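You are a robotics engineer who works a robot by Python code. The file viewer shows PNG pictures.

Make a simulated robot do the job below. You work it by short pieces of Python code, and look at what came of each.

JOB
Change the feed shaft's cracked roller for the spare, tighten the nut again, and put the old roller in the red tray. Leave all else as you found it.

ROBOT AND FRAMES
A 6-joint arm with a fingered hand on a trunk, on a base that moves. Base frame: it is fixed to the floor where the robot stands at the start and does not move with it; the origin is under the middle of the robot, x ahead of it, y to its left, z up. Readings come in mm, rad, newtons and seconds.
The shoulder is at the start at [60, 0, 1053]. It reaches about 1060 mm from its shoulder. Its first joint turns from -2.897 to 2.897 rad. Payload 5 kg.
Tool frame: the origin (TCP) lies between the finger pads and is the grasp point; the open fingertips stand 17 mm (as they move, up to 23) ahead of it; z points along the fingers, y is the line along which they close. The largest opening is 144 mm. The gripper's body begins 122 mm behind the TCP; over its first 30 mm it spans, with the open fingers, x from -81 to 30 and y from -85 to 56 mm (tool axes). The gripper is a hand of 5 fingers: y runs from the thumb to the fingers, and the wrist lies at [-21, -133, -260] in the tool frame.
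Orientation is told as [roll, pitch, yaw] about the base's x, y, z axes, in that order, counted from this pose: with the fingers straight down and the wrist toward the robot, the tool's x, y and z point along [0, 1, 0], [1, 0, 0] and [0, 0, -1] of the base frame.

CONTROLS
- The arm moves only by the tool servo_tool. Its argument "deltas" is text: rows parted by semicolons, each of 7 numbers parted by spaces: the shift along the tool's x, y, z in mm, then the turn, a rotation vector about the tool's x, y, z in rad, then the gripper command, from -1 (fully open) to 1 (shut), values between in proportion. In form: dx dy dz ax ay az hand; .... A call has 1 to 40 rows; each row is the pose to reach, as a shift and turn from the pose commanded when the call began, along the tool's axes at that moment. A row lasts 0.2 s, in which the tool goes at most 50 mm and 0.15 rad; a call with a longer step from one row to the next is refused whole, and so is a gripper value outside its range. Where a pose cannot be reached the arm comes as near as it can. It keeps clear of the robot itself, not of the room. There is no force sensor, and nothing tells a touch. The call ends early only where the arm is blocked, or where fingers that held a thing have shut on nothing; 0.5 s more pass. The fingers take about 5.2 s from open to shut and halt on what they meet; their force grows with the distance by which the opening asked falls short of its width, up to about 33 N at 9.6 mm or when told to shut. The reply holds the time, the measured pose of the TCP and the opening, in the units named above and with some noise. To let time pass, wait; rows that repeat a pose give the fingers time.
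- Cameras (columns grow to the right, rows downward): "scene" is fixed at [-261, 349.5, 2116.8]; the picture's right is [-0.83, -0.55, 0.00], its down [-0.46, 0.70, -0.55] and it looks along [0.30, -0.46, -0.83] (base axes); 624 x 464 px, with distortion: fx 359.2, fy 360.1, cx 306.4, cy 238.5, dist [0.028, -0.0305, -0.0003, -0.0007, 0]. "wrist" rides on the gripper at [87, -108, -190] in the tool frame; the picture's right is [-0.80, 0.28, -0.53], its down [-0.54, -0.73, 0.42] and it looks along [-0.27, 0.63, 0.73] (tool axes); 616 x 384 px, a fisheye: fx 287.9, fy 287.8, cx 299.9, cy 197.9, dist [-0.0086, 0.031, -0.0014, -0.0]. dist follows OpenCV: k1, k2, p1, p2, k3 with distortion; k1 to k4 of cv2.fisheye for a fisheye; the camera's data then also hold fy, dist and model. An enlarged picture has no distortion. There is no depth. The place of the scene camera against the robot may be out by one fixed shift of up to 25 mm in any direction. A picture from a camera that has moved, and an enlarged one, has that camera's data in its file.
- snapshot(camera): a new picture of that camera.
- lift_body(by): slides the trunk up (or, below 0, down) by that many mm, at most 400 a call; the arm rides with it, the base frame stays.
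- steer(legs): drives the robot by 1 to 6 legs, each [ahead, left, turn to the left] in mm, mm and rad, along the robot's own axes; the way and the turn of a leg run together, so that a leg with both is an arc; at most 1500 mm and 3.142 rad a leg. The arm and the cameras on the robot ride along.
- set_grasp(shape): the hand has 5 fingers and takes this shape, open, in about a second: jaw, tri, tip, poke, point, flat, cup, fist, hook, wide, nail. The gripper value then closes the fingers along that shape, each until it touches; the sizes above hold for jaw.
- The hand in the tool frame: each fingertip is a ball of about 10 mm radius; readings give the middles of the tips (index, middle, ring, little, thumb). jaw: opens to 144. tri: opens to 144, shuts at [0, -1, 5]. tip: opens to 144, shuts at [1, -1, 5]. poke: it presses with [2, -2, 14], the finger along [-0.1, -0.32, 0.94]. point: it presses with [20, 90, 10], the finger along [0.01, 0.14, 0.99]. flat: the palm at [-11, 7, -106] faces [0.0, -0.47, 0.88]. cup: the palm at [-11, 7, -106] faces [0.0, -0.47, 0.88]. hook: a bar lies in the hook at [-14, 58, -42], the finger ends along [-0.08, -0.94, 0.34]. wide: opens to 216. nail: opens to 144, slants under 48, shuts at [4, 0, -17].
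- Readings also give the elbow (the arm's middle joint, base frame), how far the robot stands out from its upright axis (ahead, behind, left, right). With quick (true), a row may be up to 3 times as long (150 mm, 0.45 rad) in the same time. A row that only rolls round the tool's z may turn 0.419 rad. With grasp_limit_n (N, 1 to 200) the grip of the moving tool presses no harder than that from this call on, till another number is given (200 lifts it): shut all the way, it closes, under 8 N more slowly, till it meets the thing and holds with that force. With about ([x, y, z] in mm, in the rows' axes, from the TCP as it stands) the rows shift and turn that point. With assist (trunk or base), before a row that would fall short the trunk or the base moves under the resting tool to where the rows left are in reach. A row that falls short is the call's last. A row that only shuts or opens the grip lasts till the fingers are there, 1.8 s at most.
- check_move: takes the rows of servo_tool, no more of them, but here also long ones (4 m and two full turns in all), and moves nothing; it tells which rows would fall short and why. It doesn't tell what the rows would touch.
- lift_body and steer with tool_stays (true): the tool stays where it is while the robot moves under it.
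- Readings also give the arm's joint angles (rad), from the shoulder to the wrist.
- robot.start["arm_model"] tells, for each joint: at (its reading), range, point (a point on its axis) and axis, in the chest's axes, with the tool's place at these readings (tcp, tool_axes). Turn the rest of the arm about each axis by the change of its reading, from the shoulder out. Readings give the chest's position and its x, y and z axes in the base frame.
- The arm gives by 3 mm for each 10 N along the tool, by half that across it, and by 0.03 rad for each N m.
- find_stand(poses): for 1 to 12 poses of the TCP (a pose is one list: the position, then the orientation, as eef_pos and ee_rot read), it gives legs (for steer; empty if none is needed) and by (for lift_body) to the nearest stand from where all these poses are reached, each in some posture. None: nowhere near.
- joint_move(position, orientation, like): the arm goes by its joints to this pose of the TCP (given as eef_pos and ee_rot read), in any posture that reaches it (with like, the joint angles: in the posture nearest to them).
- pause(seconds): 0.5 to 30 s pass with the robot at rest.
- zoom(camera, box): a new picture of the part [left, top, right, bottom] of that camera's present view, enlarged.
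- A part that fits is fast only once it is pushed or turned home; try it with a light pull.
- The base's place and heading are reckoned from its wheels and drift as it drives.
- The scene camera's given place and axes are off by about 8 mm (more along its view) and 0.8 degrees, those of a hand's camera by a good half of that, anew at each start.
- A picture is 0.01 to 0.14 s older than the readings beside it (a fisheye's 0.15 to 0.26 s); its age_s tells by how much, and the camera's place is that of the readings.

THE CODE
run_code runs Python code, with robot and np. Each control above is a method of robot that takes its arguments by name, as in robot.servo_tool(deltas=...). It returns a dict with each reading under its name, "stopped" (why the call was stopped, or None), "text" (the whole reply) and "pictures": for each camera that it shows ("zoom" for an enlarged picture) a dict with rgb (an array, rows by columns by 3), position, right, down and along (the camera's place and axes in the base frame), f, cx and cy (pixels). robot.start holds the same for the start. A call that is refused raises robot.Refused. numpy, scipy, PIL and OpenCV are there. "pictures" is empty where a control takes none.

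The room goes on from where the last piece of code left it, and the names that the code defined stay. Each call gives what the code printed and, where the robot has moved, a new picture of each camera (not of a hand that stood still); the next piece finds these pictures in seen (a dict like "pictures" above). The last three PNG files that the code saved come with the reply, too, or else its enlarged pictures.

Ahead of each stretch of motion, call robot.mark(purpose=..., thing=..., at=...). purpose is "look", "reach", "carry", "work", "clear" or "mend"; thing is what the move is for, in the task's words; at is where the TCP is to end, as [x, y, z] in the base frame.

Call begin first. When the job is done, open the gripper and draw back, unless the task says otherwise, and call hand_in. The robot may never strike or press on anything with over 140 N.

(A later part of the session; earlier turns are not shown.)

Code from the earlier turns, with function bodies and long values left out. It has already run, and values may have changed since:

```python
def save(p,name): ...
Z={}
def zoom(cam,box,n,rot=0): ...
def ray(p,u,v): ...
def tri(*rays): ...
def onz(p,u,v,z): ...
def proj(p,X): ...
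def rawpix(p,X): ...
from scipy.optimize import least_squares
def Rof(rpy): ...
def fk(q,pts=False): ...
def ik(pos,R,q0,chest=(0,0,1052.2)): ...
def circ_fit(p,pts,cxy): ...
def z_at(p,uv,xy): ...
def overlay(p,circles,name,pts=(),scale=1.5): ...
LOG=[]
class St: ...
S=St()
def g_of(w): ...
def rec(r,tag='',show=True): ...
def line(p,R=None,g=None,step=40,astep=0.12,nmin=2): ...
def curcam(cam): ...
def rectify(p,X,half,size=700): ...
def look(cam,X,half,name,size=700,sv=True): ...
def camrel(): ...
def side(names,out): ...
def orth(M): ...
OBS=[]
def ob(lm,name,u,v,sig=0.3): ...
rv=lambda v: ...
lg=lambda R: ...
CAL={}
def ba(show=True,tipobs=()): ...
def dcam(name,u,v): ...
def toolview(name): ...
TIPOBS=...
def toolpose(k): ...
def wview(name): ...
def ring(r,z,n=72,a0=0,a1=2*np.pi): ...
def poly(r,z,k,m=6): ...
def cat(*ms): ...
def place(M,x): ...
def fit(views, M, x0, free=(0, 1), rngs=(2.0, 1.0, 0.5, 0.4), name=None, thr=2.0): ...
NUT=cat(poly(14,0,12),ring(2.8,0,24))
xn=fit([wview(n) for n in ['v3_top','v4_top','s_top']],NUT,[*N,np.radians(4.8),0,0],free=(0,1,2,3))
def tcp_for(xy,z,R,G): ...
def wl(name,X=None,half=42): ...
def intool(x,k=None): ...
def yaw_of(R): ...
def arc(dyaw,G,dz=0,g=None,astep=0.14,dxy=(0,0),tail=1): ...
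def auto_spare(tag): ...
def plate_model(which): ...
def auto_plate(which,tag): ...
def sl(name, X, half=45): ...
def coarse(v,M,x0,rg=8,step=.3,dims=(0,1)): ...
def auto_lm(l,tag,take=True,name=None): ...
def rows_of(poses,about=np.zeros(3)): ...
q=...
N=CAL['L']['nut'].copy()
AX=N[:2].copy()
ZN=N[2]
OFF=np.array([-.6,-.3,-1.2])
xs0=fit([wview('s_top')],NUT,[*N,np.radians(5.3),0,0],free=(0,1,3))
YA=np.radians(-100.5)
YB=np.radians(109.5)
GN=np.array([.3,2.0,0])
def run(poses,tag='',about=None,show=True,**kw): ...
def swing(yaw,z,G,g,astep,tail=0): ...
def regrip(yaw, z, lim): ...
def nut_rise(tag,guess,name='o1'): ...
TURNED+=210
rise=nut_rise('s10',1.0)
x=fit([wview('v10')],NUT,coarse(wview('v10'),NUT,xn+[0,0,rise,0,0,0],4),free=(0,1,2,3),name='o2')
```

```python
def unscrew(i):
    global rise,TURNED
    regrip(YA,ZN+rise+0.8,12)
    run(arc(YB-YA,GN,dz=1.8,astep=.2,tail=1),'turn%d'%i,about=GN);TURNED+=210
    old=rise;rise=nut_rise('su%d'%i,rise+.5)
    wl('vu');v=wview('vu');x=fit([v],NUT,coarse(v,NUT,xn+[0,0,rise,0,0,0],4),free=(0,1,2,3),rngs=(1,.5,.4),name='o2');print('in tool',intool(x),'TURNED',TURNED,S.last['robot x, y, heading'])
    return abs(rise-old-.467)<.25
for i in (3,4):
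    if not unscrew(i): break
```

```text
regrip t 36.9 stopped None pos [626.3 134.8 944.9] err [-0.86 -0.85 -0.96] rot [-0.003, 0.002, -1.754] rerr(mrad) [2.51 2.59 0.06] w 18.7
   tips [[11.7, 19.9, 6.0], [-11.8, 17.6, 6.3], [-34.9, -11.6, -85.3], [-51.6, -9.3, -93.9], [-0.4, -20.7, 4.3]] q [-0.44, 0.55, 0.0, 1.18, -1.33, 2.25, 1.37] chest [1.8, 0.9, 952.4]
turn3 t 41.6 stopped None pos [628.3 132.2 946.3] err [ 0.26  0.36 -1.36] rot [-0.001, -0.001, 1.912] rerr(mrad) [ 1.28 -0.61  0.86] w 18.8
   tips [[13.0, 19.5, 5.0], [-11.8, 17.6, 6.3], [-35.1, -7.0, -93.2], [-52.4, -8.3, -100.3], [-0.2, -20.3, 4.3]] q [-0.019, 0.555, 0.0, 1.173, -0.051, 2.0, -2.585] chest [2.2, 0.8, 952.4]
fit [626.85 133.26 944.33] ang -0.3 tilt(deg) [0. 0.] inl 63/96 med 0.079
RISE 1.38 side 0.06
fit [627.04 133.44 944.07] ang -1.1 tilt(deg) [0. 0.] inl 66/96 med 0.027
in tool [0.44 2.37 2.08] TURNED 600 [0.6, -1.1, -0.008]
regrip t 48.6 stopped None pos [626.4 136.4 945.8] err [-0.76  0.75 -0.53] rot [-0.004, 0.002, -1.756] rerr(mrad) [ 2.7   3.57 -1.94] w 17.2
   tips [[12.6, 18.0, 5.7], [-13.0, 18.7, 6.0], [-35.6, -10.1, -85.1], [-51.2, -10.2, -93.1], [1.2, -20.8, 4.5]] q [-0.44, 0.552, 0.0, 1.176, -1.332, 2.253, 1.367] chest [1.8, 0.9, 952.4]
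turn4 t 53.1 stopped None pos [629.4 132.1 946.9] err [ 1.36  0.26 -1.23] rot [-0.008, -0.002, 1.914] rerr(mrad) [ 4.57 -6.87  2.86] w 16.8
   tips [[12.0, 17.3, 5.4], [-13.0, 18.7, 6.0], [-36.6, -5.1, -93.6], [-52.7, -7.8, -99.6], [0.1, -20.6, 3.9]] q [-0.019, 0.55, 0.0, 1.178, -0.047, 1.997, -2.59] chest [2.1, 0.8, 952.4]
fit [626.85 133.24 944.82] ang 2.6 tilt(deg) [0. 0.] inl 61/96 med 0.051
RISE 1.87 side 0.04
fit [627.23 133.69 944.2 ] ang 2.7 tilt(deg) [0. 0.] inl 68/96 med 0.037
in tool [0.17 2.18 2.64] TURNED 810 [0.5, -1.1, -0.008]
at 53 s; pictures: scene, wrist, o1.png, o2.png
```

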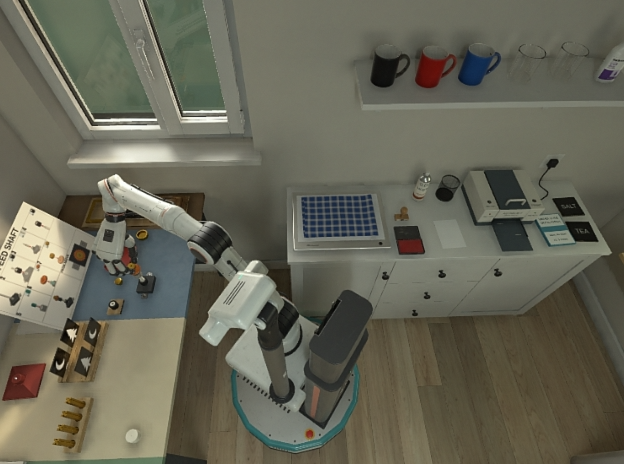

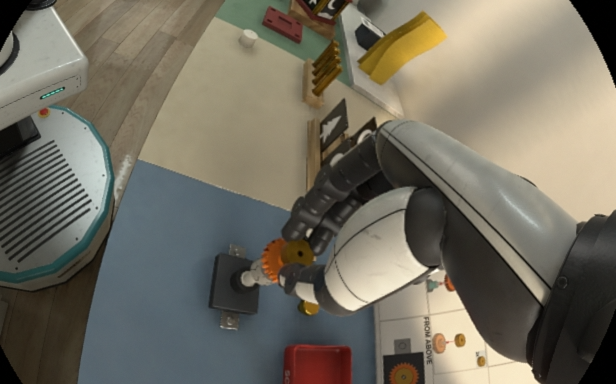

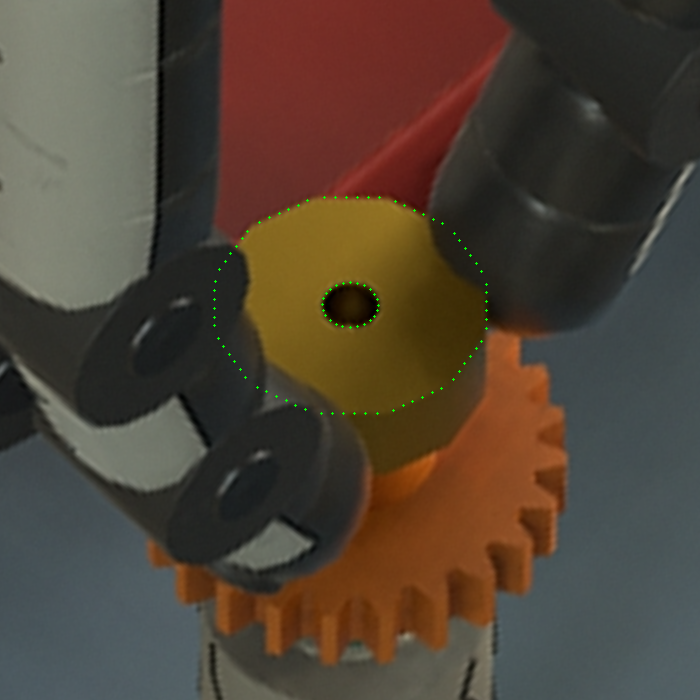

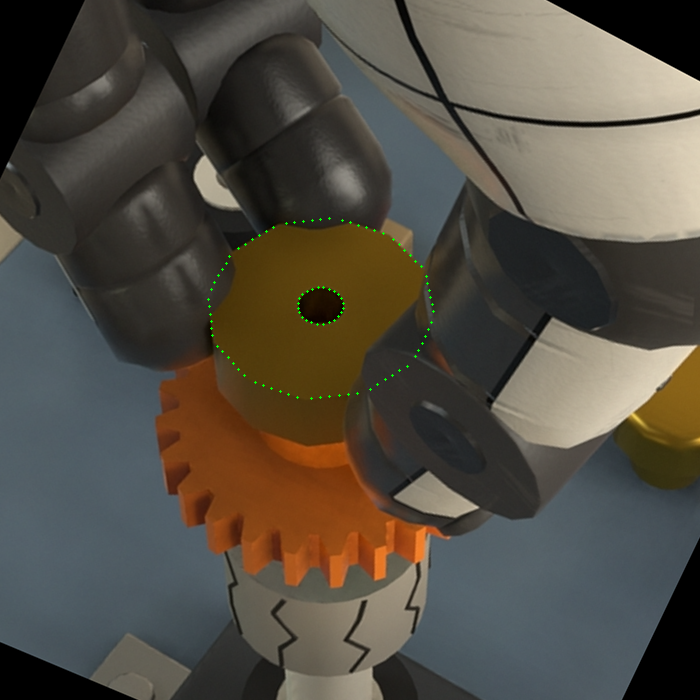

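```python
for i in (5,6,7):
    if not unscrew(i): break
```

```text
regrip t 60.3 stopped None pos [627.1 135.9 946.5] err [-0.06  0.25 -0.32] rot [-0.003, 0.003, -1.756] rerr(mrad) [ 3.5   2.4  -1.94] w 17.9
   tips [[12.7, 19.1, 5.8], [-11.4, 18.5, 6.0], [-35.4, -9.8, -86.8], [-50.8, -10.0, -95.4], [0.1, -21.3, 4.4]] q [-0.44, 0.552, 0.0, 1.178, -1.33, 2.251, 1.368] chest [1.7, 0.9, 952.4]
turn5 t 64.8 stopped None pos [628.8 132.6 947.8] err [ 0.76  0.76 -0.82] rot [-0.004, 0.002, 1.913] rerr(mrad) [-0.55 -4.44  1.87] w 18.6
   tips [[12.1, 20.2, 6.0], [-11.4, 18.5, 6.0], [-35.9, -5.9, -93.7], [-52.6, -8.2, -99.9], [1.2, -21.2, 3.0]] q [-0.021, 0.553, 0.0, 1.171, -0.052, 1.998, -2.583] chest [2.2, 0.8, 952.4]
fit [626.85 133.19 945.25] ang -0.3 tilt(deg) [0. 0.] inl 64/96 med 0.072
RISE 2.30 side -0.02
fit [627.19 134.26 944.39] ang -0.5 tilt(deg) [0. 0.] inl 70/96 med 0.030
in tool [0.37 2.5  2.55] TURNED 1020 [0.6, -1.1, -0.008]
regrip t 71.8 stopped None pos [626.9 133.3 945.5] err [-0.26 -2.35 -1.75] rot [0.0, 0.003, -1.755] rerr(mrad) [ 2.95 -0.55 -0.94] w 14.9
   tips [[12.9, 17.9, 5.7], [-12.9, 19.3, 6.9], [-35.1, -10.0, -86.2], [-51.5, -10.1, -94.2], [-0.2, -20.2, 4.1]] q [-0.44, 0.548, 0.0, 1.18, -1.326, 2.244, 1.374] chest [1.9, 0.9, 952.4]
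turn6 t 76.2 stopped None pos [626.9 131.2 947.1] err [-1.14 -0.64 -1.95] rot [-0.004, 0.002, 1.912] rerr(mrad) [-0.55 -4.44  0.87] w 15.2
   tips [[13.2, 17.1, 6.0], [-13.3, 17.9, 6.4], [-35.3, -6.3, -93.0], [-51.9, -7.6, -99.7], [-0.2, -20.2, 4.1]] q [-0.019, 0.55, 0.0, 1.176, -0.051, 1.997, -2.583] chest [2.1, 0.8, 952.4]
fit [626.85 133.22 945.7 ] ang -0.5 tilt(deg) [0. 0.] inl 63/96 med 0.073
RISE 2.75 side 0.01
fit [626.79 132.85 945.49] ang -1.8 tilt(deg) [0. 0.] inl 65/96 med 0.032
in tool [-0.14  1.93  1.25] TURNED 1230 [0.6, -1.1, -0.008]
regrip t 83.4 stopped None pos [627.6 136.3 947.1] err [ 0.44  0.65 -0.6 ] rot [0.0, -0.002, -1.753] rerr(mrad) [-1.97  0.36  1.06] w 17.5
   tips [[12.4, 19.5, 5.7], [-11.9, 21.1, 4.3], [-35.0, -10.3, -86.9], [-50.9, -10.9, -95.7], [-0.2, -20.2, 4.1]] q [-0.443, 0.553, 0.0, 1.173, -1.339, 2.258, 1.363] chest [1.8, 1.1, 952.4]
turn7 t 88.2 stopped None pos [628.2 131.9 948.8] err [ 0.16  0.06 -0.7 ] rot [0.002, -0.003, 1.911] rerr(mrad) [ 2.16  2.89 -0.13] w 16.5
   tips [[12.9, 17.9, 6.3], [-11.2, 20.0, 5.2], [-36.4, -6.1, -92.5], [-52.7, -8.4, -99.7], [-1.0, -20.3, 4.0]] q [-0.017, 0.555, 0.0, 1.168, -0.054, 2.011, -2.587] chest [2.1, 0.6, 952.4]
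fit [626.85 133.17 946.22] ang 3.4 tilt(deg) [0. 0.] inl 58/96 med 0.085
RISE 3.27 side -0.04
fit [626.83 133.82 945.7 ] ang 2.2 tilt(deg) [0. 0.] inl 64/96 med 0.031
in tool [-0.56  3.13  2.38] TURNED 1440 [0.6, -1.1, -0.008]
at 88 s; pictures: scene, wrist, o1.png, o2.png
```

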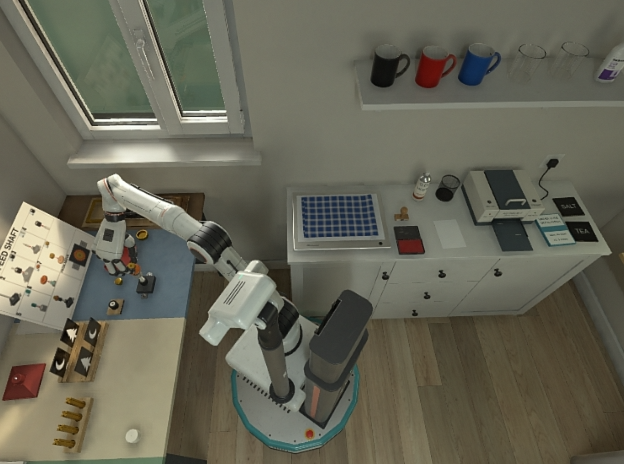

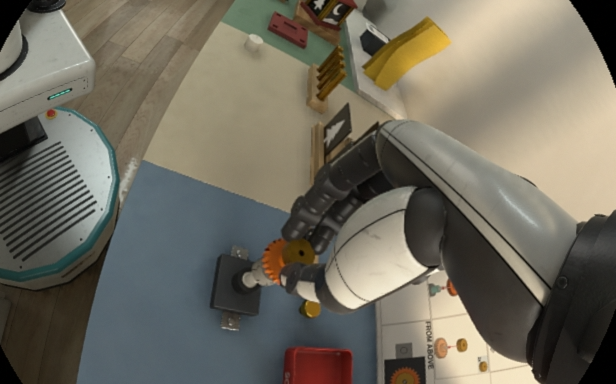

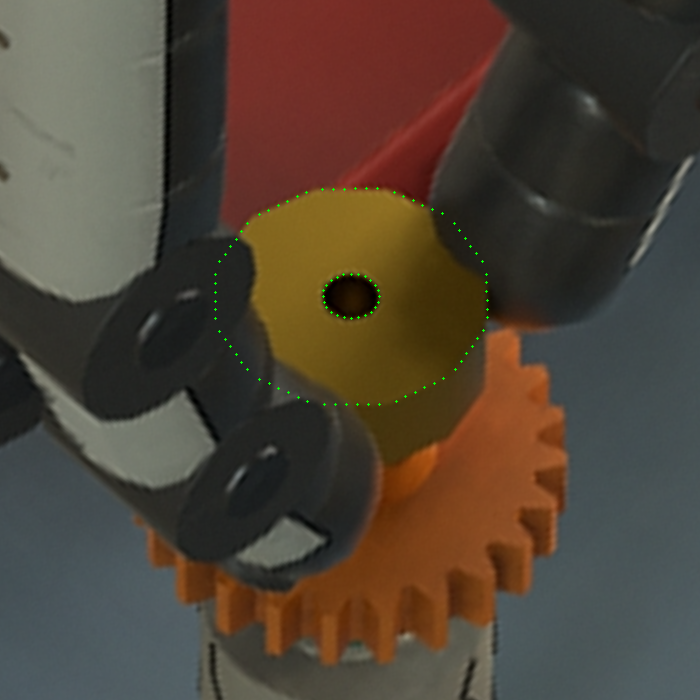

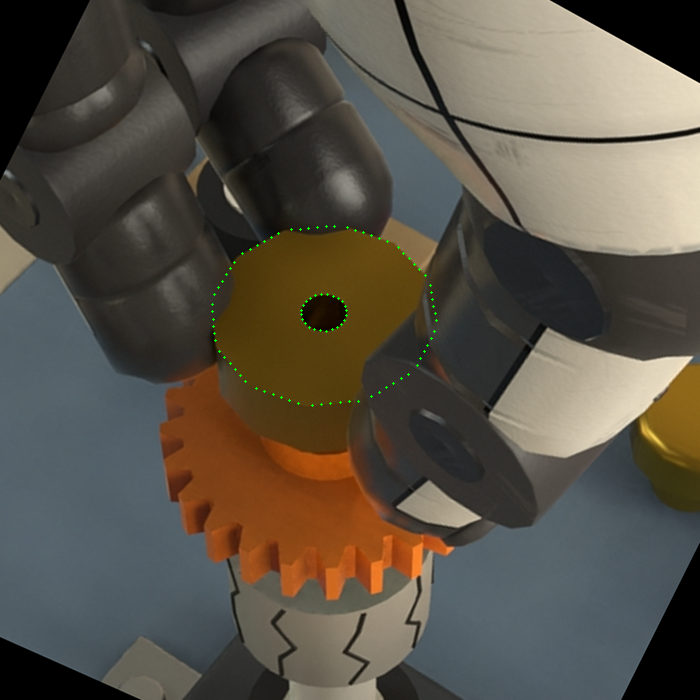

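```python
for i in (8,9,10):
    if not unscrew(i): break
```

```text
regrip t 95.4 stopped None pos [627.5 136.  948.1] err [ 0.34  0.35 -0.12] rot [0.0, 0.007, -1.753] rerr(mrad) [ 6.88 -1.27  1.06] w 19.5
   tips [[12.1, 19.9, 4.8], [-13.0, 19.2, 5.8], [-35.5, -9.7, -86.1], [-50.9, -11.3, -96.2], [-0.3, -20.2, 3.9]] q [-0.442, 0.546, 0.0, 1.178, -1.33, 2.25, 1.367] chest [1.9, 1.2, 952.4]
turn8 t 100.1 stopped None pos [627.9 130.8 949.1] err [-0.14 -1.04 -0.92] rot [-0.001, 0.0, 1.912] rerr(mrad) [ 0.33 -0.94  0.86] w 18.8
   tips [[12.4, 21.0, 4.5], [-11.3, 18.6, 5.7], [-34.2, -6.2, -92.6], [-53.1, -8.4, -99.6], [-0.5, -20.4, 3.6]] q [-0.017, 0.553, 0.0, 1.166, -0.056, 2.009, -2.587] chest [2.0, 0.7, 952.4]
fit [626.85 133.01 946.58] ang 0.6 tilt(deg) [0. 0.] inl 58/96 med 0.090
RISE 3.63 side -0.19
fit [626.36 133.34 945.39] ang 1.8 tilt(deg) [0. 0.] inl 68/96 med 0.043
in tool [0.2  3.28 2.88] TURNED 1650 [0.6, -1.1, -0.008]
regrip t 107.3 stopped None pos [626.3 136.3 948.1] err [-0.86  0.65 -0.48] rot [0.0, 0.0, -1.751] rerr(mrad) [0.   0.   3.06] w 18.1
   tips [[12.9, 19.5, 5.9], [-11.9, 18.6, 5.0], [-34.6, -9.7, -86.0], [-51.4, -8.8, -93.9], [0.1, -20.4, 4.4]] q [-0.442, 0.55, 0.0, 1.176, -1.335, 2.253, 1.365] chest [1.8, 1.0, 952.4]
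turn9 t 112.0 stopped None pos [628.7 131.5 949.8] err [ 0.66 -0.34 -0.58] rot [0.002, 0.003, 1.91] rerr(mrad) [-3.5   0.89 -1.14] w 16.3
   tips [[12.9, 19.5, 5.9], [-12.8, 18.8, 4.9], [-35.6, -5.8, -93.1], [-52.6, -7.4, -99.9], [0.2, -18.8, 4.1]] q [-0.021, 0.553, 0.0, 1.164, -0.061, 2.011, -2.581] chest [2.0, 0.6, 952.4]
fit [626.85 132.98 948.31] ang 2.3 tilt(deg) [0. 0.] inl 57/96 med 0.088
RISE 5.36 side -0.22
fit [627.8  134.81 946.47] ang 1.8 tilt(deg) [0. 0.] inl 65/96 med 0.054
in tool [-0.92  3.85  3.33] TURNED 1860 [0.6, -1.1, -0.008]
at 112 s; pictures: scene, wrist, o1.png, o2.png
```

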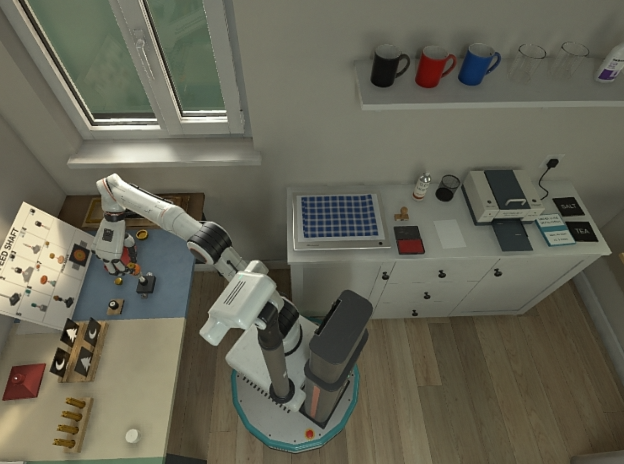

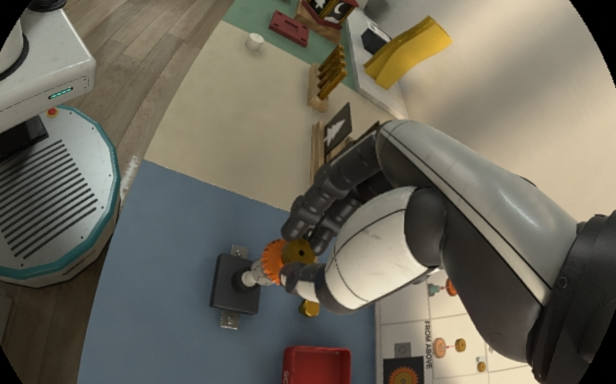

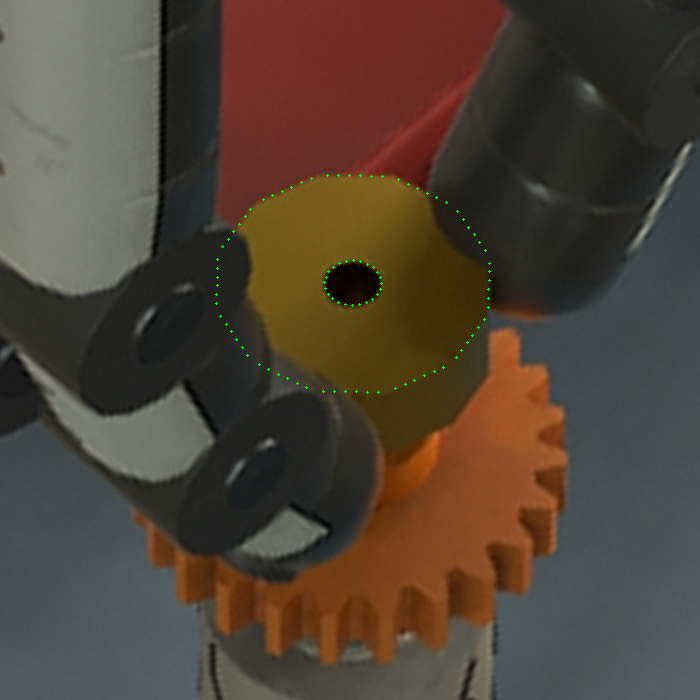

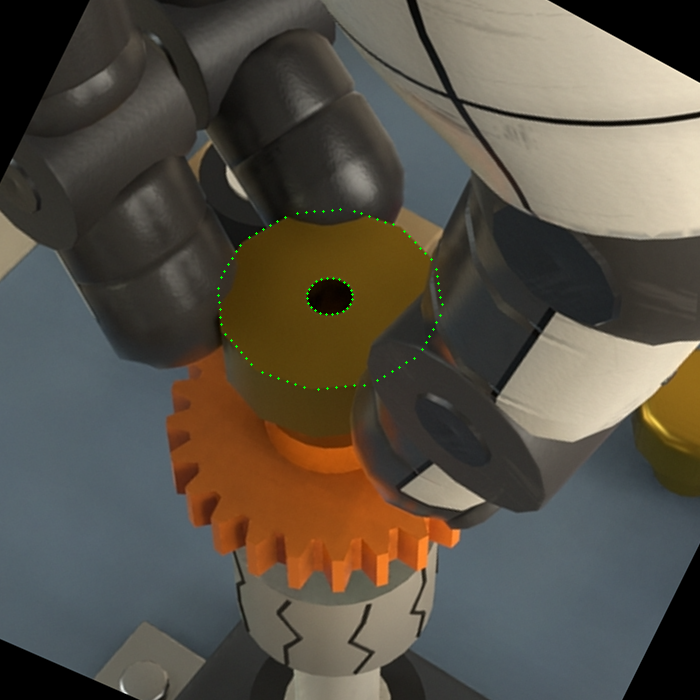

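```python
robot.mark(purpose='carry',thing='nut',at=[740,-10,796])
p0=S.p.copy();NUT_FREE=(S.p.copy(),S.R.copy())
r=run([(p0+[0,0,d],S.R,1.0) for d in (1.5,4,8,14,20,24,25,25)],'lift nut')
wl('v20');sl('s20',N+[0,0,15],40)
vs=[wview('v20'),wview('s20')]
x=fit(vs[:1],NUT,coarse(vs[0],NUT,xn+[0,0,29.5,0,0,0],4),free=(0,1,2,3,4,5),rngs=(1,.5,.4));print(intool(x))
x=fit(vs,NUT,x,free=(0,1,2,3,4,5),name='o1');print(intool(x))
```

```text
lift nut t 114.4 stopped None pos [627.4 130.2 975. ] err [-0.64 -1.64 -0.38] rot [0.004, 0.003, 1.91] rerr(mrad) [-4.16  2.77 -1.14] w 16.9
   tips [[12.7, 18.1, 6.4], [-12.8, 18.8, 4.9], [-35.6, -5.8, -93.1], [-52.6, -7.4, -99.9], [0.2, -18.8, 4.1]] q [-0.021, 0.553, 0.0, 1.105, -0.099, 2.086, -2.585] chest [2.0, 0.6, 952.4]
fit [626.59 132.94 972.94] ang 1.9 tilt(deg) [-0.38 -0.24] inl 66/96 med 0.023
[-0.63  2.73  2.21]
fit [626.37 132.23 973.93] ang 2.2 tilt(deg) [-0.67  0.21] inl 85/192 med 0.044
[-0.18  2.14  1.23]
at 114 s; pictures: scene, wrist, o1.png
```

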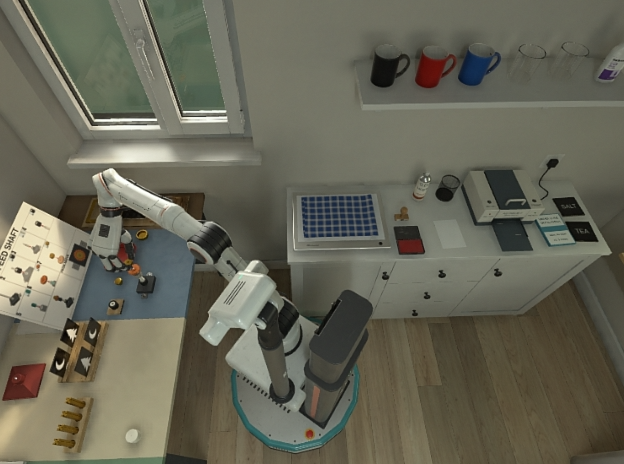

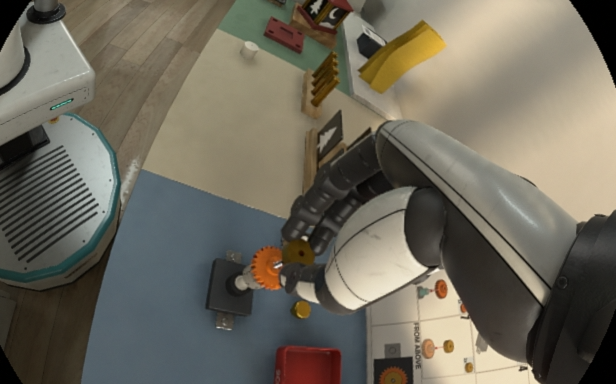

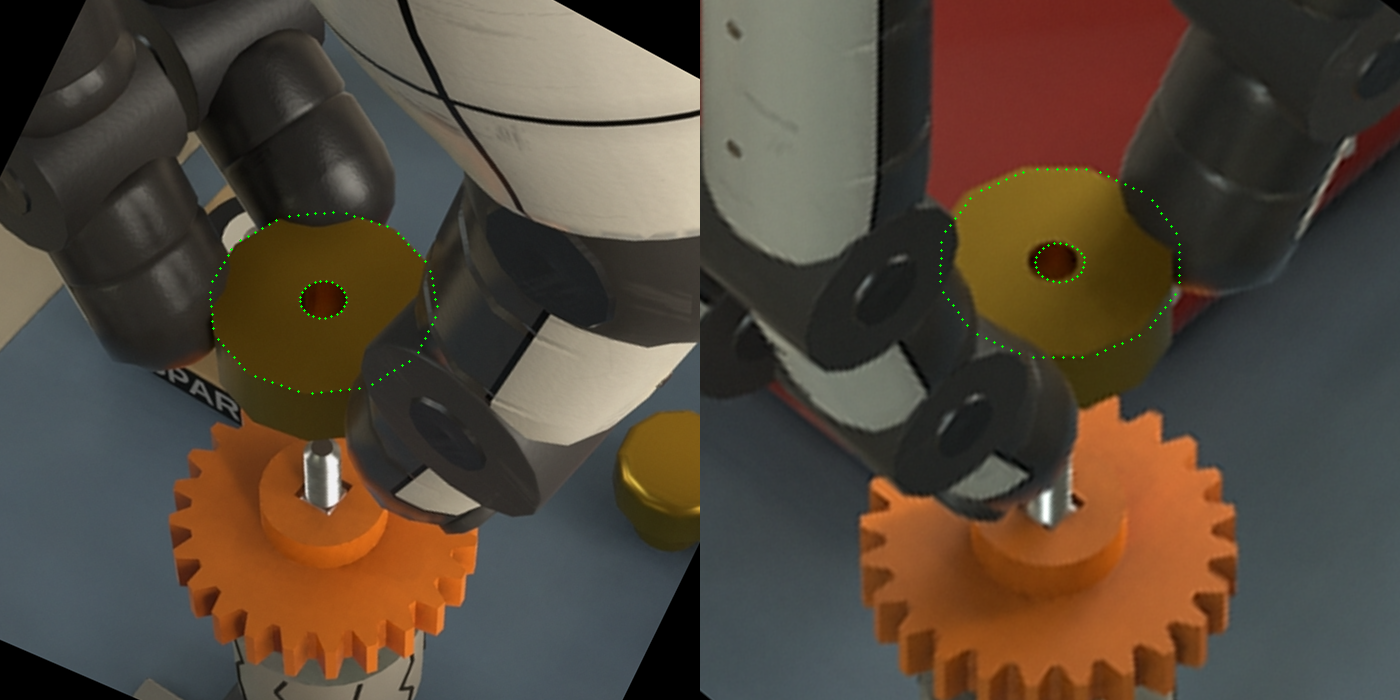

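```python
from scipy.interpolate import BSpline
def curve(pts,R=None,g=None,step=38,astep=.12,end=3,rspan=(0,1),start=3):
    # smooth path from the present pose through the control polygon pts, easing in and out
    R=S.R if R is None else R;g=S.g if g is None else g
    C=np.vstack([S.p]+[np.array(p,float) for p in pts]);k=min(2,len(C)-1)
    kn=np.r_[np.zeros(k),np.linspace(0,1,len(C)-k+1),np.ones(k)];X=BSpline(kn,C,k)(np.linspace(0,1,400))
    s=np.r_[0,np.cumsum(np.linalg.norm(np.diff(X,axis=0),axis=1))];a=lg(R@S.R.T)
    for n in range(2,41):
        i=np.arange(n);w=np.minimum(1,np.minimum(((i+1)/(start+1))**1.5,((n-i)/(end+1))**1.5));u=np.cumsum(w)/w.sum()
        ur=np.clip((u-rspan[0])/(rspan[1]-rspan[0]),0,1)
        if s[-1]*w.max()/w.sum()<=step and np.linalg.norm(a)*np.diff(np.r_[0,ur]).max()<=astep: break
    return [(np.array([np.interp(k*s[-1],s,X[:,j]) for j in range(3)]),rv(a*kr)@S.R,g) for k,kr in zip(u,ur)]
def chain(*fs):
    # join path pieces, each planned from the end of the one before
    p0,R0_,g0=S.p,S.R,S.g;P=[]
    try:
        for f in fs:
            P+=f();S.p,S.R,S.g=np.array(P[-1][0],float),P[-1][1],P[-1][2]
    finally: S.p,S.R,S.g=p0,R0_,g0
    return P
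def chk(P): print(len(P),robot.check_move(deltas=rows_of(P))['text'].split('\n')[0])
ZT=781.0
w=wview('v20');print('tip z',z_at(w,(322,447),AX),'hub top',circ_fit(w,[(260,497),(387,497),(323,548),(280,533),(366,534)],onz(w,322,447,z_at(w,(322,447),AX))[:2]))
YW=np.radians(80);RW=Rof([0,0,YW])
P=curve([[680,60,985],[740,-10,960],[740,-10,798]],RW,end=5,rspan=(0,.8));P+=[P[-1]];chk(P)
r=run(P,'nut down')
wl('v21');sl('s21',S.p+[0,0,-8],40)
vs=[wview('v21'),wview('s21')]
x0=np.r_[S.p+[0,2,-3],np.radians(2.2-29.5),0,0]
x=fit(vs[:1],NUT,coarse(vs[0],NUT,x0,4),free=(0,1,2,3,4,5),rngs=(1,.5,.4));print(intool(x))
x=fit(vs,NUT,x,free=(0,1,2,3,4,5),name='o1');print(intool(x))
```

```text
tip z 938.9391904003738 hub top (array([894.83,  15.87]), np.float64(6.464996497293868))
15 every row is in reach
nut down t 117.8 stopped None pos [740.  -10.1 798.1] err [ 0.  -0.1  0.1] rot [-0.001, -0.001, 1.4] rerr(mrad) [ 0.81 -1.16  3.74] w 17.1
   tips [[11.1, 18.1, 6.7], [-12.8, 18.8, 4.9], [-35.6, -5.8, -93.1], [-52.6, -7.4, -99.9], [0.6, -20.0, 4.0]] q [0.213, 0.848, 0.0, 1.059, 0.202, 1.583, -2.279] chest [1.7, 0.2, 952.0]
fit [739.53  -7.99 796.14] ang -27.2 tilt(deg) [-0.33 -0.38] inl 65/96 med 0.025
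[-0.36  2.37  1.64]
fit [739.97  -7.36 794.85] ang -26.6 tilt(deg) [0.72 1.47] inl 82/192 med 0.091
[-0.69  3.07  2.93]
at 118 s; pictures: scene, wrist, o1.png
```

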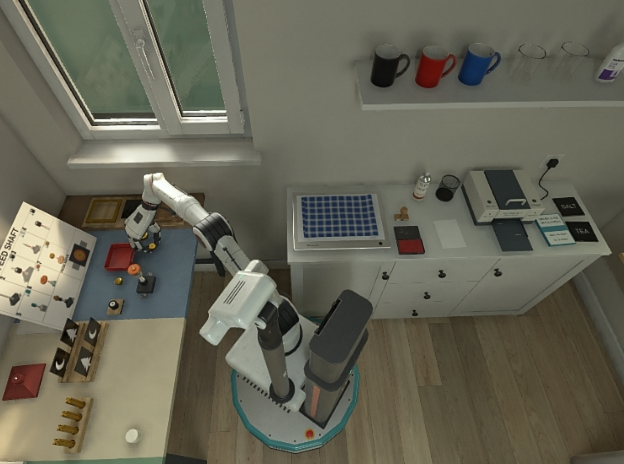

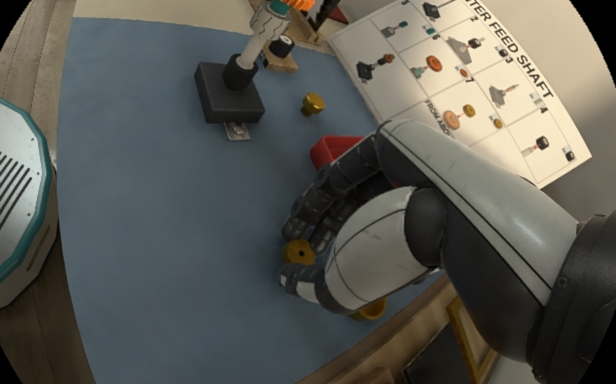

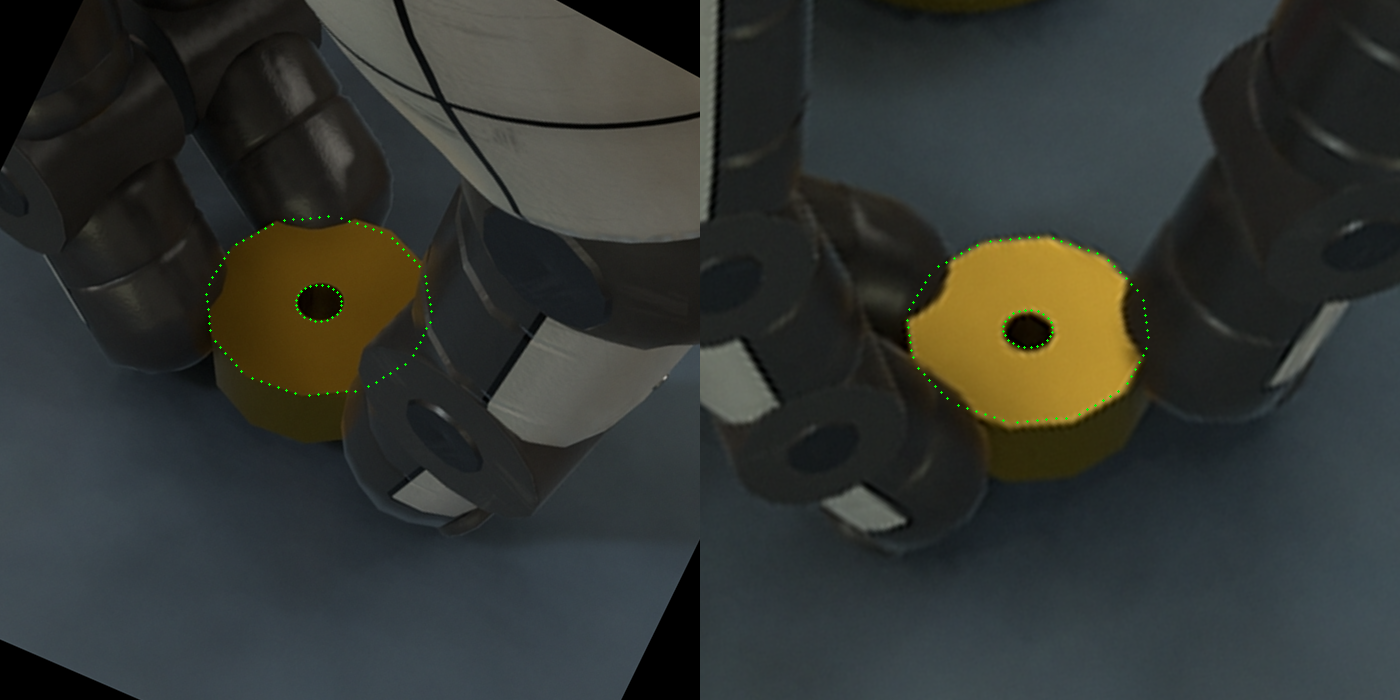

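```python
p=S.p+[0,0,-2.2]
r=run([(p,S.R,1.0),(p,S.R,1.0),(p,S.R,g_of(36))],'nut release')
wl('v22');sl('s22',S.p+[0,0,-8],40)
vs=[wview('v22'),wview('s22')]
x0=x.copy();x0[2]=791;x0[4:]=0
x=fit(vs[:1],NUT,coarse(vs[0],NUT,x0,4),free=(0,1,2,3),rngs=(1,.5,.4),name='o1');print(intool(x))
xs=fit(vs[1:],NUT,coarse(vs[1],NUT,x,4),free=(0,1,3),rngs=(1,.5,.4));NUT_T=x.copy();NUT_TS=xs.copy();NUT_CMD=S.p.copy()
ob('nutT','v22',*proj(vs[0],x[:3]),sig=.15);ob('nutT','s22',*proj(vs[1],xs[:3]),sig=.15)
auto_lm('scrR','v22pr');auto_lm('spare','v22s')
wl('v22b',[*AX,895],45);sl('s22b',[*AX,920],32);side(['v22b','s22b'],'o2')
```

```text
nut release t 119.7 stopped None pos [740. -10. 797.] err [0.  0.  1.2] rot [-0.001, 0.0, 1.4] rerr(mrad) [-0.17 -0.99  3.74] w 38.5
   tips [[12.0, 28.0, 4.8], [-12.0, 26.8, 4.9], [-34.8, -8.9, -80.4], [-50.9, -11.3, -90.8], [1.4, -25.2, 2.2]] q [0.211, 0.85, 0.0, 1.056, 0.201, 1.581, -2.278] chest [1.6, 0.2, 952.0]
fit [740.51  -8.78 793.17] ang -31.8 tilt(deg) [0. 0.] inl 96/96 med 0.025
[-0.43  1.54  3.13]
fit [739.92  -7.39 793.17] ang -32.3 tilt(deg) [0. 0.] inl 88/96 med 0.107
fit [654.14  93.04 786.63] ang 0.0 tilt(deg) [0. 0.] inl 35/42 med 0.096
fit [655.67 260.37 816.53] ang 0.0 tilt(deg) [0. 0.] inl 60/72 med 0.021
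at 120 s; pictures: scene, wrist, o1.png, o2.png
```

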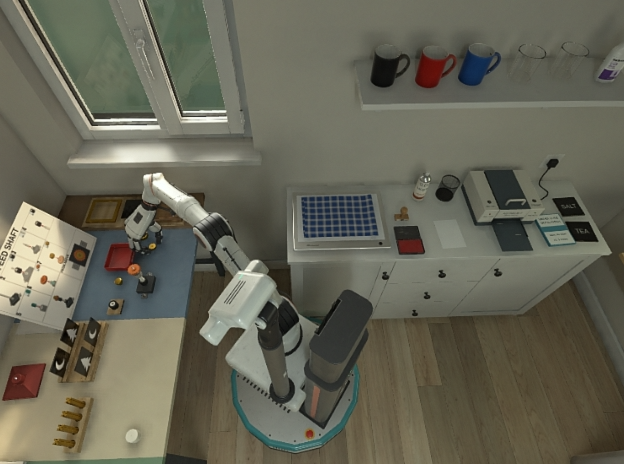

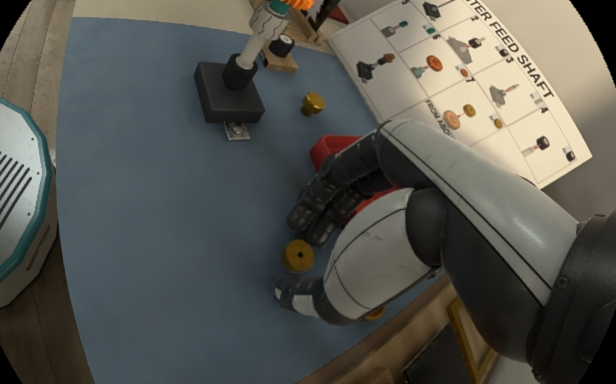

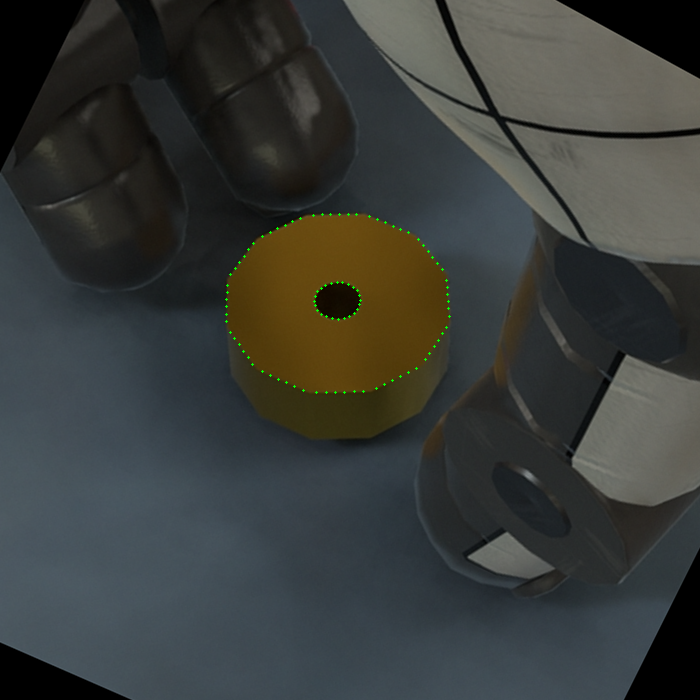

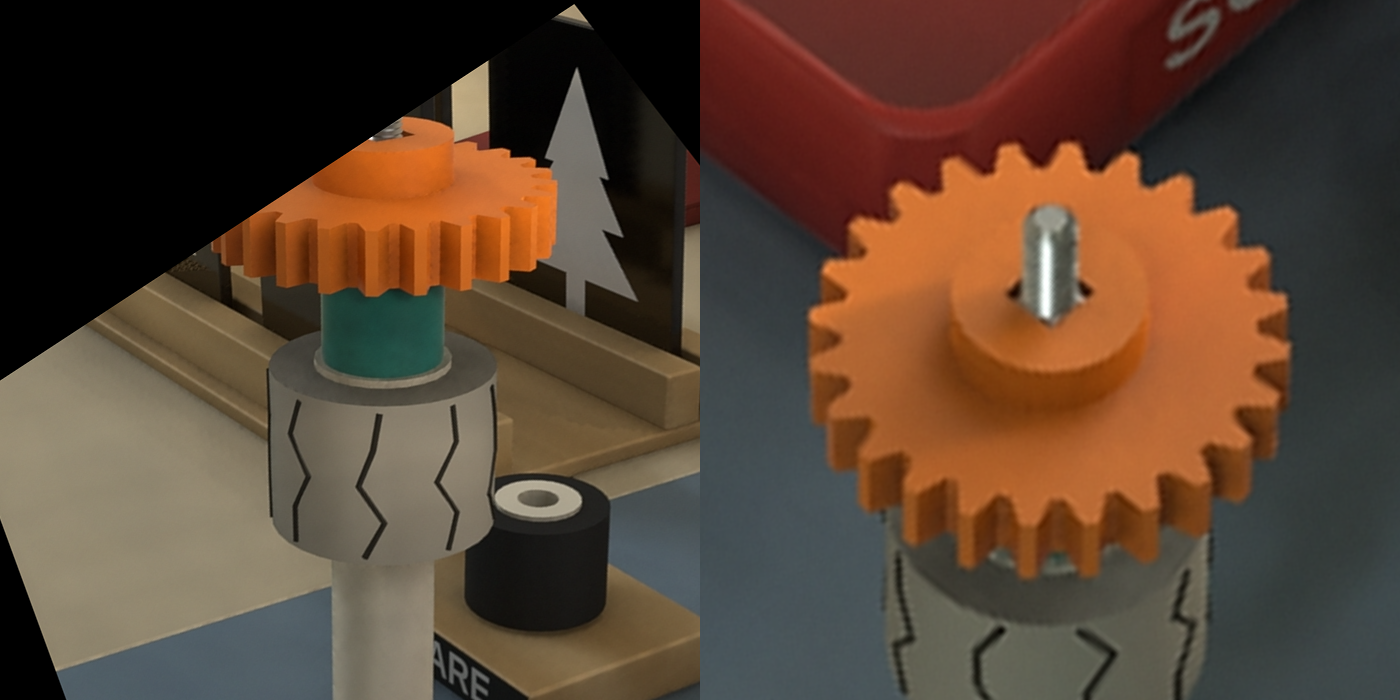

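```python
ba(tipobs=TIPOBS)
N=CAL['L']['nut'].copy();AX=N[:2].copy();ZN=N[2]
def circ_fit(p,pts,cxy,z0=900,r0=15):
    def f(x): return [np.linalg.norm(onz(p,u,v,x[0])[:2]-cxy)-x[1] for u,v in pts]
    s=least_squares(f,[z0,r0]);return s.x,np.abs(s.fun).max()
xs0=fit([wview('s_top')],NUT,[*N,np.radians(5.3),0,0],free=(0,1,3))
s=wview('s22b')
print('tip',z_at(s,(350,216),xs0[:2]))
print('hub top',circ_fit(s,[(250,295),(449,295),(350,372),(280,350),(420,350)],xs0[:2],928,9))
print('hub base',circ_fit(s,[(252,340),(449,340),(350,412),(282,390),(420,390)],xs0[:2],920,9))
w=wview('v22b');cxy=AX+np.array([1,0])*0
o,d=ray(w,383,360);t=((AX-o[:2])@d[:2])/(d[:2]@d[:2]);cxy=(o+t*d)[:2];print(cxy-AX)
for nm,pts,z0,r0 in [('hub top',[(453,136),(383,158),(420,154)],928,9),('hub base',[(315,178),(452,178),(383,198)],921,9),('gear bot',[(212,246),(554,246),(376,296)],913,22),('spacer bot',[(322,356),(444,356),(383,379)],898,8),('roller top',[(268,365),(497,365),(383,405)],897,15),('roller bot',[(273,516),(493,516),(383,564)],875,15)]:
    print(nm,circ_fit(w,pts,cxy,z0,r0))
def gear_model(nt=24,ro=22,ri=18.8,wo=.9,wi=1.9):
    P=[];T=[]
    for i in range(nt):
        Rz=rv([0,0,2*np.pi*i/nt])
        V=[Rz@np.array(v) for v in [(ri,-wi,0),(ro,-wo,0),(ro,wo,0),(ri,wi,0)]]
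        for a,b in zip(V[:-1],V[1:]):
            for s_ in (.3,.7): P.append(a*(1-s_)+b*s_);T.append((b-a)/np.linalg.norm(b-a))
    return np.array(P),np.array(T)
tips=np.array([onz(s,u,v,921.5) for u,v in [(313,143),(372,142),(430,153),(484,175),(531,210),(567,252),(587,302),(591,355),(576,408),(544,455),(504,495),(448,517),(386,526),(327,523),(266,510)]])-np.r_[xs0[:2],0]
print(np.degrees(np.arctan2(tips[:,1],tips[:,0])),np.linalg.norm(tips[:,:2],axis=1))
sq=np.array([onz(s,u,v,928) for u,v in [(305,294),(347,329),(393,296)]])-np.r_[xs0[:2],0];print(np.degrees(np.arctan2(sq[:,1],sq[:,0])),np.linalg.norm(sq[:,:2],axis=1))
```

```text
res spare s2 0.23
  res bNL s2 0.78
cost 56.54481681555535 dX [ 1.79 -6.14 -3.44 -0.47  6.87 -1.29] sd [0.46 0.47 1.11 1.3  0.99 1.46] 
scene [  6.38 -27.45   4.11  -0.95  11.82  -1.53] cmd off [-0.38 -0.55 -0.82  0.37 -0.04 -0.41]
0 [ 446.24 -259.62 1066.93] [-0.86 -1.12 -1.87 -1.04  0.38  1.17]
2 [ 447.59 -259.71  966.68] [-0.81 -0.21  0.08 -0.82  0.44  1.43]
3 [619.36  79.56 983.7 ] [ 0.46  0.56  0.3  -0.05  0.76  0.22]
4 [632.21 127.01 970.94] [ 1.31  0.31 -0.46 -1.41 -2.05 -1.66]
6 [626.11 134.98 941.86] [ 1.01  0.58 -0.64 -0.47 -0.71 -0.08]
8 [628.41 130.39 942.95] [-0.29 -0.61 -0.35 -0.58 -0.32 -0.47]
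9 [626.51 134.4  947.39] [-0.79  0.1  -0.61  0.42 -0.7  -0.71]
27 [739.84  -9.9  796.62] [-0.16  0.1  -0.38  1.67  0.72 -1.47]
bFL [659.54 303.4  790.98] [0.51 0.61 1.27]
bFR [694.05 254.75 791.  ] [0.48 0.52 1.26]
bNL [619.13 274.42 790.94] [0.44 0.53 1.19]
bNR [653.56 226.2  790.56] [0.42 0.46 1.21]
nut [626.78 133.09 942.37] [0.26 0.3  1.06]
nutT [741.12  -8.08 792.53] [0.74 0.56 1.54]
pLF [603.6  185.97 783.06] [0.38 0.45 1.17]
pLN [584.7  172.65 782.94] [0.39 0.45 1.19]
pRF [669.3   93.79 783.5 ] [0.41 0.43 1.21]
pRN [650.64  80.3  783.01] [0.41 0.43 1.21]
scrL [599.84 171.76 785.7 ] [0.34 0.39 1.14]
scrR [654.29  94.83 786.05] [0.3  0.34 1.14]
spare [656.52 264.71 815.5 ] [0.4  0.47 1.14]
fit [627.13 132.97 942.37] ang 5.4 tilt(deg) [0. 0.] inl 90/96 med 0.090
tip 939.1736563300149
hub top (array([927.64,   9.09]), np.float64(0.0596192221420182))
hub base (array([921.54,   9.06]), np.float64(0.08142129603821324))
[0.38 0.01]
hub top (array([926.51,   8.92]), np.float64(0.28893501704526514))
hub base (array([921.31,   8.71]), np.float64(0.05810816282628828))
gear bot (array([913.17,  21.89]), np.float64(0.027605241176726025))
spacer bot (array([897.14,   8.01]), np.float64(0.004369268285287831))
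roller top (array([896.44,  15.03]), np.float64(0.08013291210681928))
roller bot (array([874.32,  14.87]), np.float64(0.016765419744363186))
[  -3.05  -17.15  -31.42  -45.95  -61.4   -76.69  -92.39 -108.19 -124.23
 -139.9  -154.52 -168.71  176.68  162.67  147.43] [22.22 22.19 22.1  22.07 21.93 22.05 22.05 22.2  22.32 22.46 23.11 22.7
 22.14 21.67 21.51]
[  84.2   164.56 -111.17] [4.13 4.43 3.97]
at 120 s; pictures: none, as the robot has not moved
```

```python
zoom('wrist',[352,47,396,87],'d1',rot=40);zoom('wrist',[438,95,506,140],'d2',rot=62)
v=rectify(Z['w3'],onz(Z['w3'],300,280,920),22);save(v,'d3.png')
```

```text
d1 {'position': array([ 635.4, -102.6,  985.1]), 'right': array([0.83, 0.14, 0.54]), 'down': array([ 0.41, -0.81, -0.42]), 'along': array([ 0.37,  0.57, -0.73]), 'f': 2297.9, 'cx': -354.9, 'cy': 1472.6, 'age_s': 0.177} (616, 616, 3)
d2 {'position': array([ 635.4, -102.6,  985.1]), 'right': array([0.83, 0.14, 0.54]), 'down': array([ 0.41, -0.81, -0.42]), 'along': array([ 0.37,  0.57, -0.73]), 'f': 1605.1, 'cx': -847.8, 'cy': 851.1, 'age_s': 0.177} (616, 616, 3)
at 120 s; pictures: d1.png, d2.png, d3.png
```

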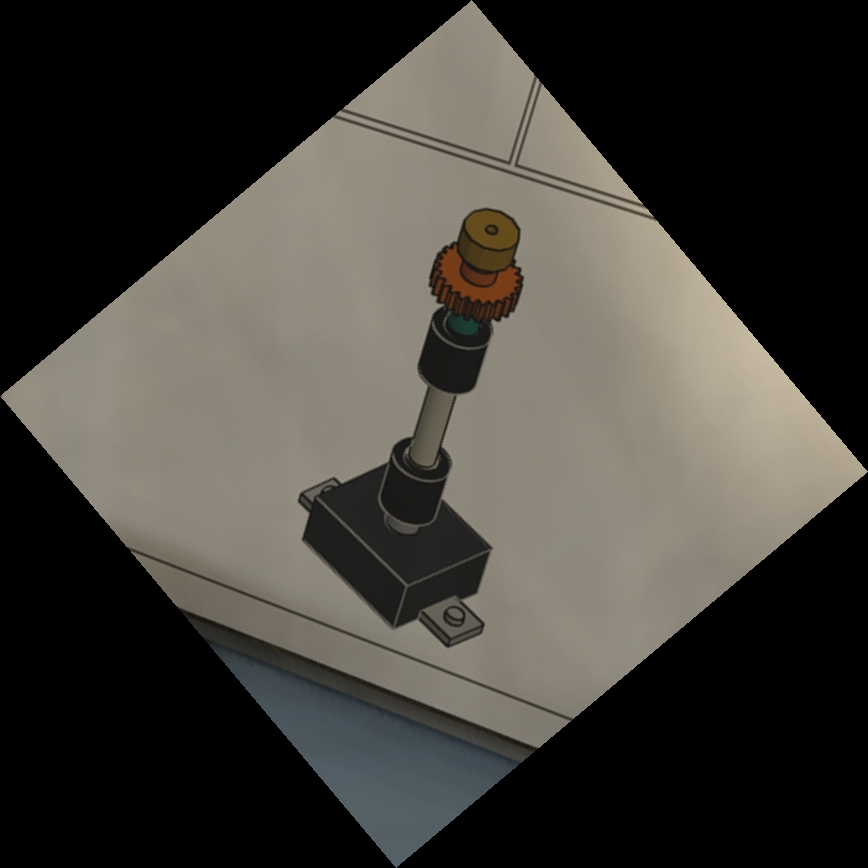

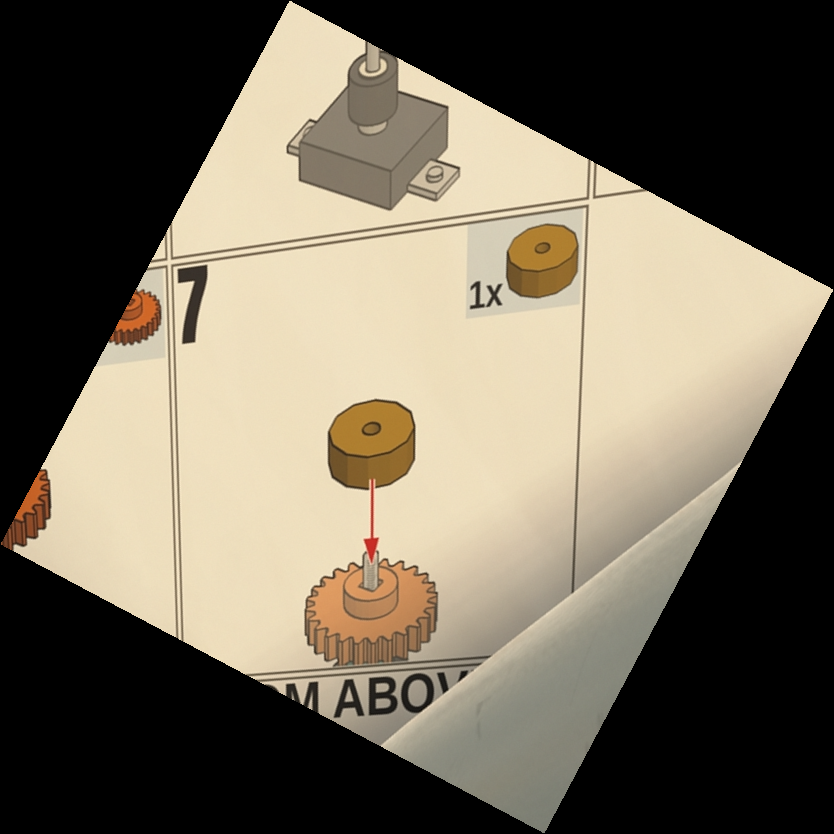

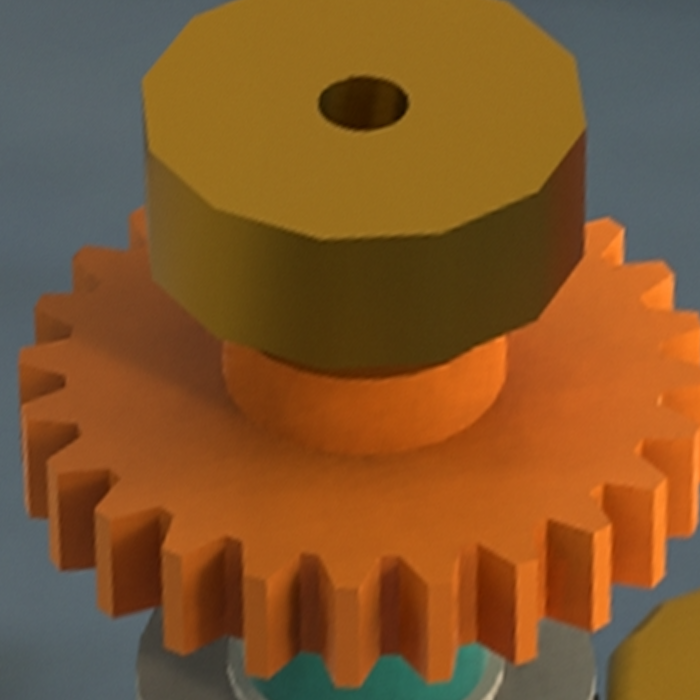

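```python
GEAR=cat(gear_model(),ring(9,6,36))
xg=fit([wview('s22b')],GEAR,[*xs0[:2],921.3,np.radians(-2),0,0],free=(1,2,3),rngs=(1,.6,.5));XG0=xg.copy()
OFF=np.array([-.4,-.5,-.6]);GG=np.array([-.3,2.2,0])
p=tcp_for(AX,922.3,RW,GG)
robot.mark(purpose='reach',thing='gear',at=p.tolist())
P=chain(lambda:curve([S.p+[0,0,200],[p[0],p[1],1010],p+[0,0,25],p],RW,g_of(58),end=5));P+=[P[-1]];chk(P)
print(np.array([q[0] for q in P]))
r=run(P,'at gear')
def both(tag,X=None,half=42):
    X=S.p+[0,0,-6] if X is None else X
    wl('v'+tag,X,half);sl('s'+tag,X,half);return [wview('v'+tag),wview('s'+tag)]
vs=both('23')
x=fit(vs[:1],GEAR,coarse(vs[0],GEAR,xg,3),free=(0,1,2,3),rngs=(1,.5,.4));print(intool(x));x=fit(vs,GEAR,x,free=(0,1,2,3),rngs=(1,.5,.4),name='o1');print(intool(x))
```

```text
fit [627.13 133.05 921.53] ang -2.0 tilt(deg) [0. 0.] inl 151/180 med 0.071
17 every row is in reach
[[ 739.99   -9.99  800.39]
 [ 739.89   -9.86  813.36]
 [ 739.32   -9.16  837.17]
 [ 737.31   -6.65  873.71]
 [ 733.39   -1.76  909.84]
 [ 726.55    6.77  944.81]
 [ 714.98   21.18  976.34]
 [ 696.74   43.92  997.99]
 [ 674.2    72.02 1003.82]
 [ 651.27  100.61 1003.32]
 [ 629.88  127.27  991.82]
 [ 626.5   131.47  965.4 ]
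 [ 626.5   131.47  945.43]
 [ 626.5   131.47  932.46]
 [ 626.5   131.47  925.4 ]
 [ 626.5   131.47  922.9 ]
 [ 626.5   131.47  922.9 ]]
at gear t 123.2 stopped None pos [627.7 130.2 922.7] err [ 1.2  -1.27 -0.2 ] rot [-0.001, -0.001, 1.4] rerr(mrad) [ 0.81 -1.16  3.74] w 56.6
   tips [[12.1, 38.5, 5.7], [-11.5, 39.2, 6.1], [-34.5, -9.7, -79.7], [-51.9, -12.1, -88.5], [0.6, -40.4, 5.1]] q [0.009, 0.358, 0.0, 1.522, 0.265, 1.456, -2.056] chest [1.3, 0.6, 952.0]
fit [626.48 133.09 920.61] ang -2.0 tilt(deg) [0. 0.] inl 155/180 med 0.032
[0.12 2.72 1.54]
fit [626.44 133.04 920.7 ] ang -2.0 tilt(deg) [0. 0.] inl 180/360 med 0.056
[0.16 2.67 1.46]
at 123 s; pictures: scene, wrist, o1.png
```

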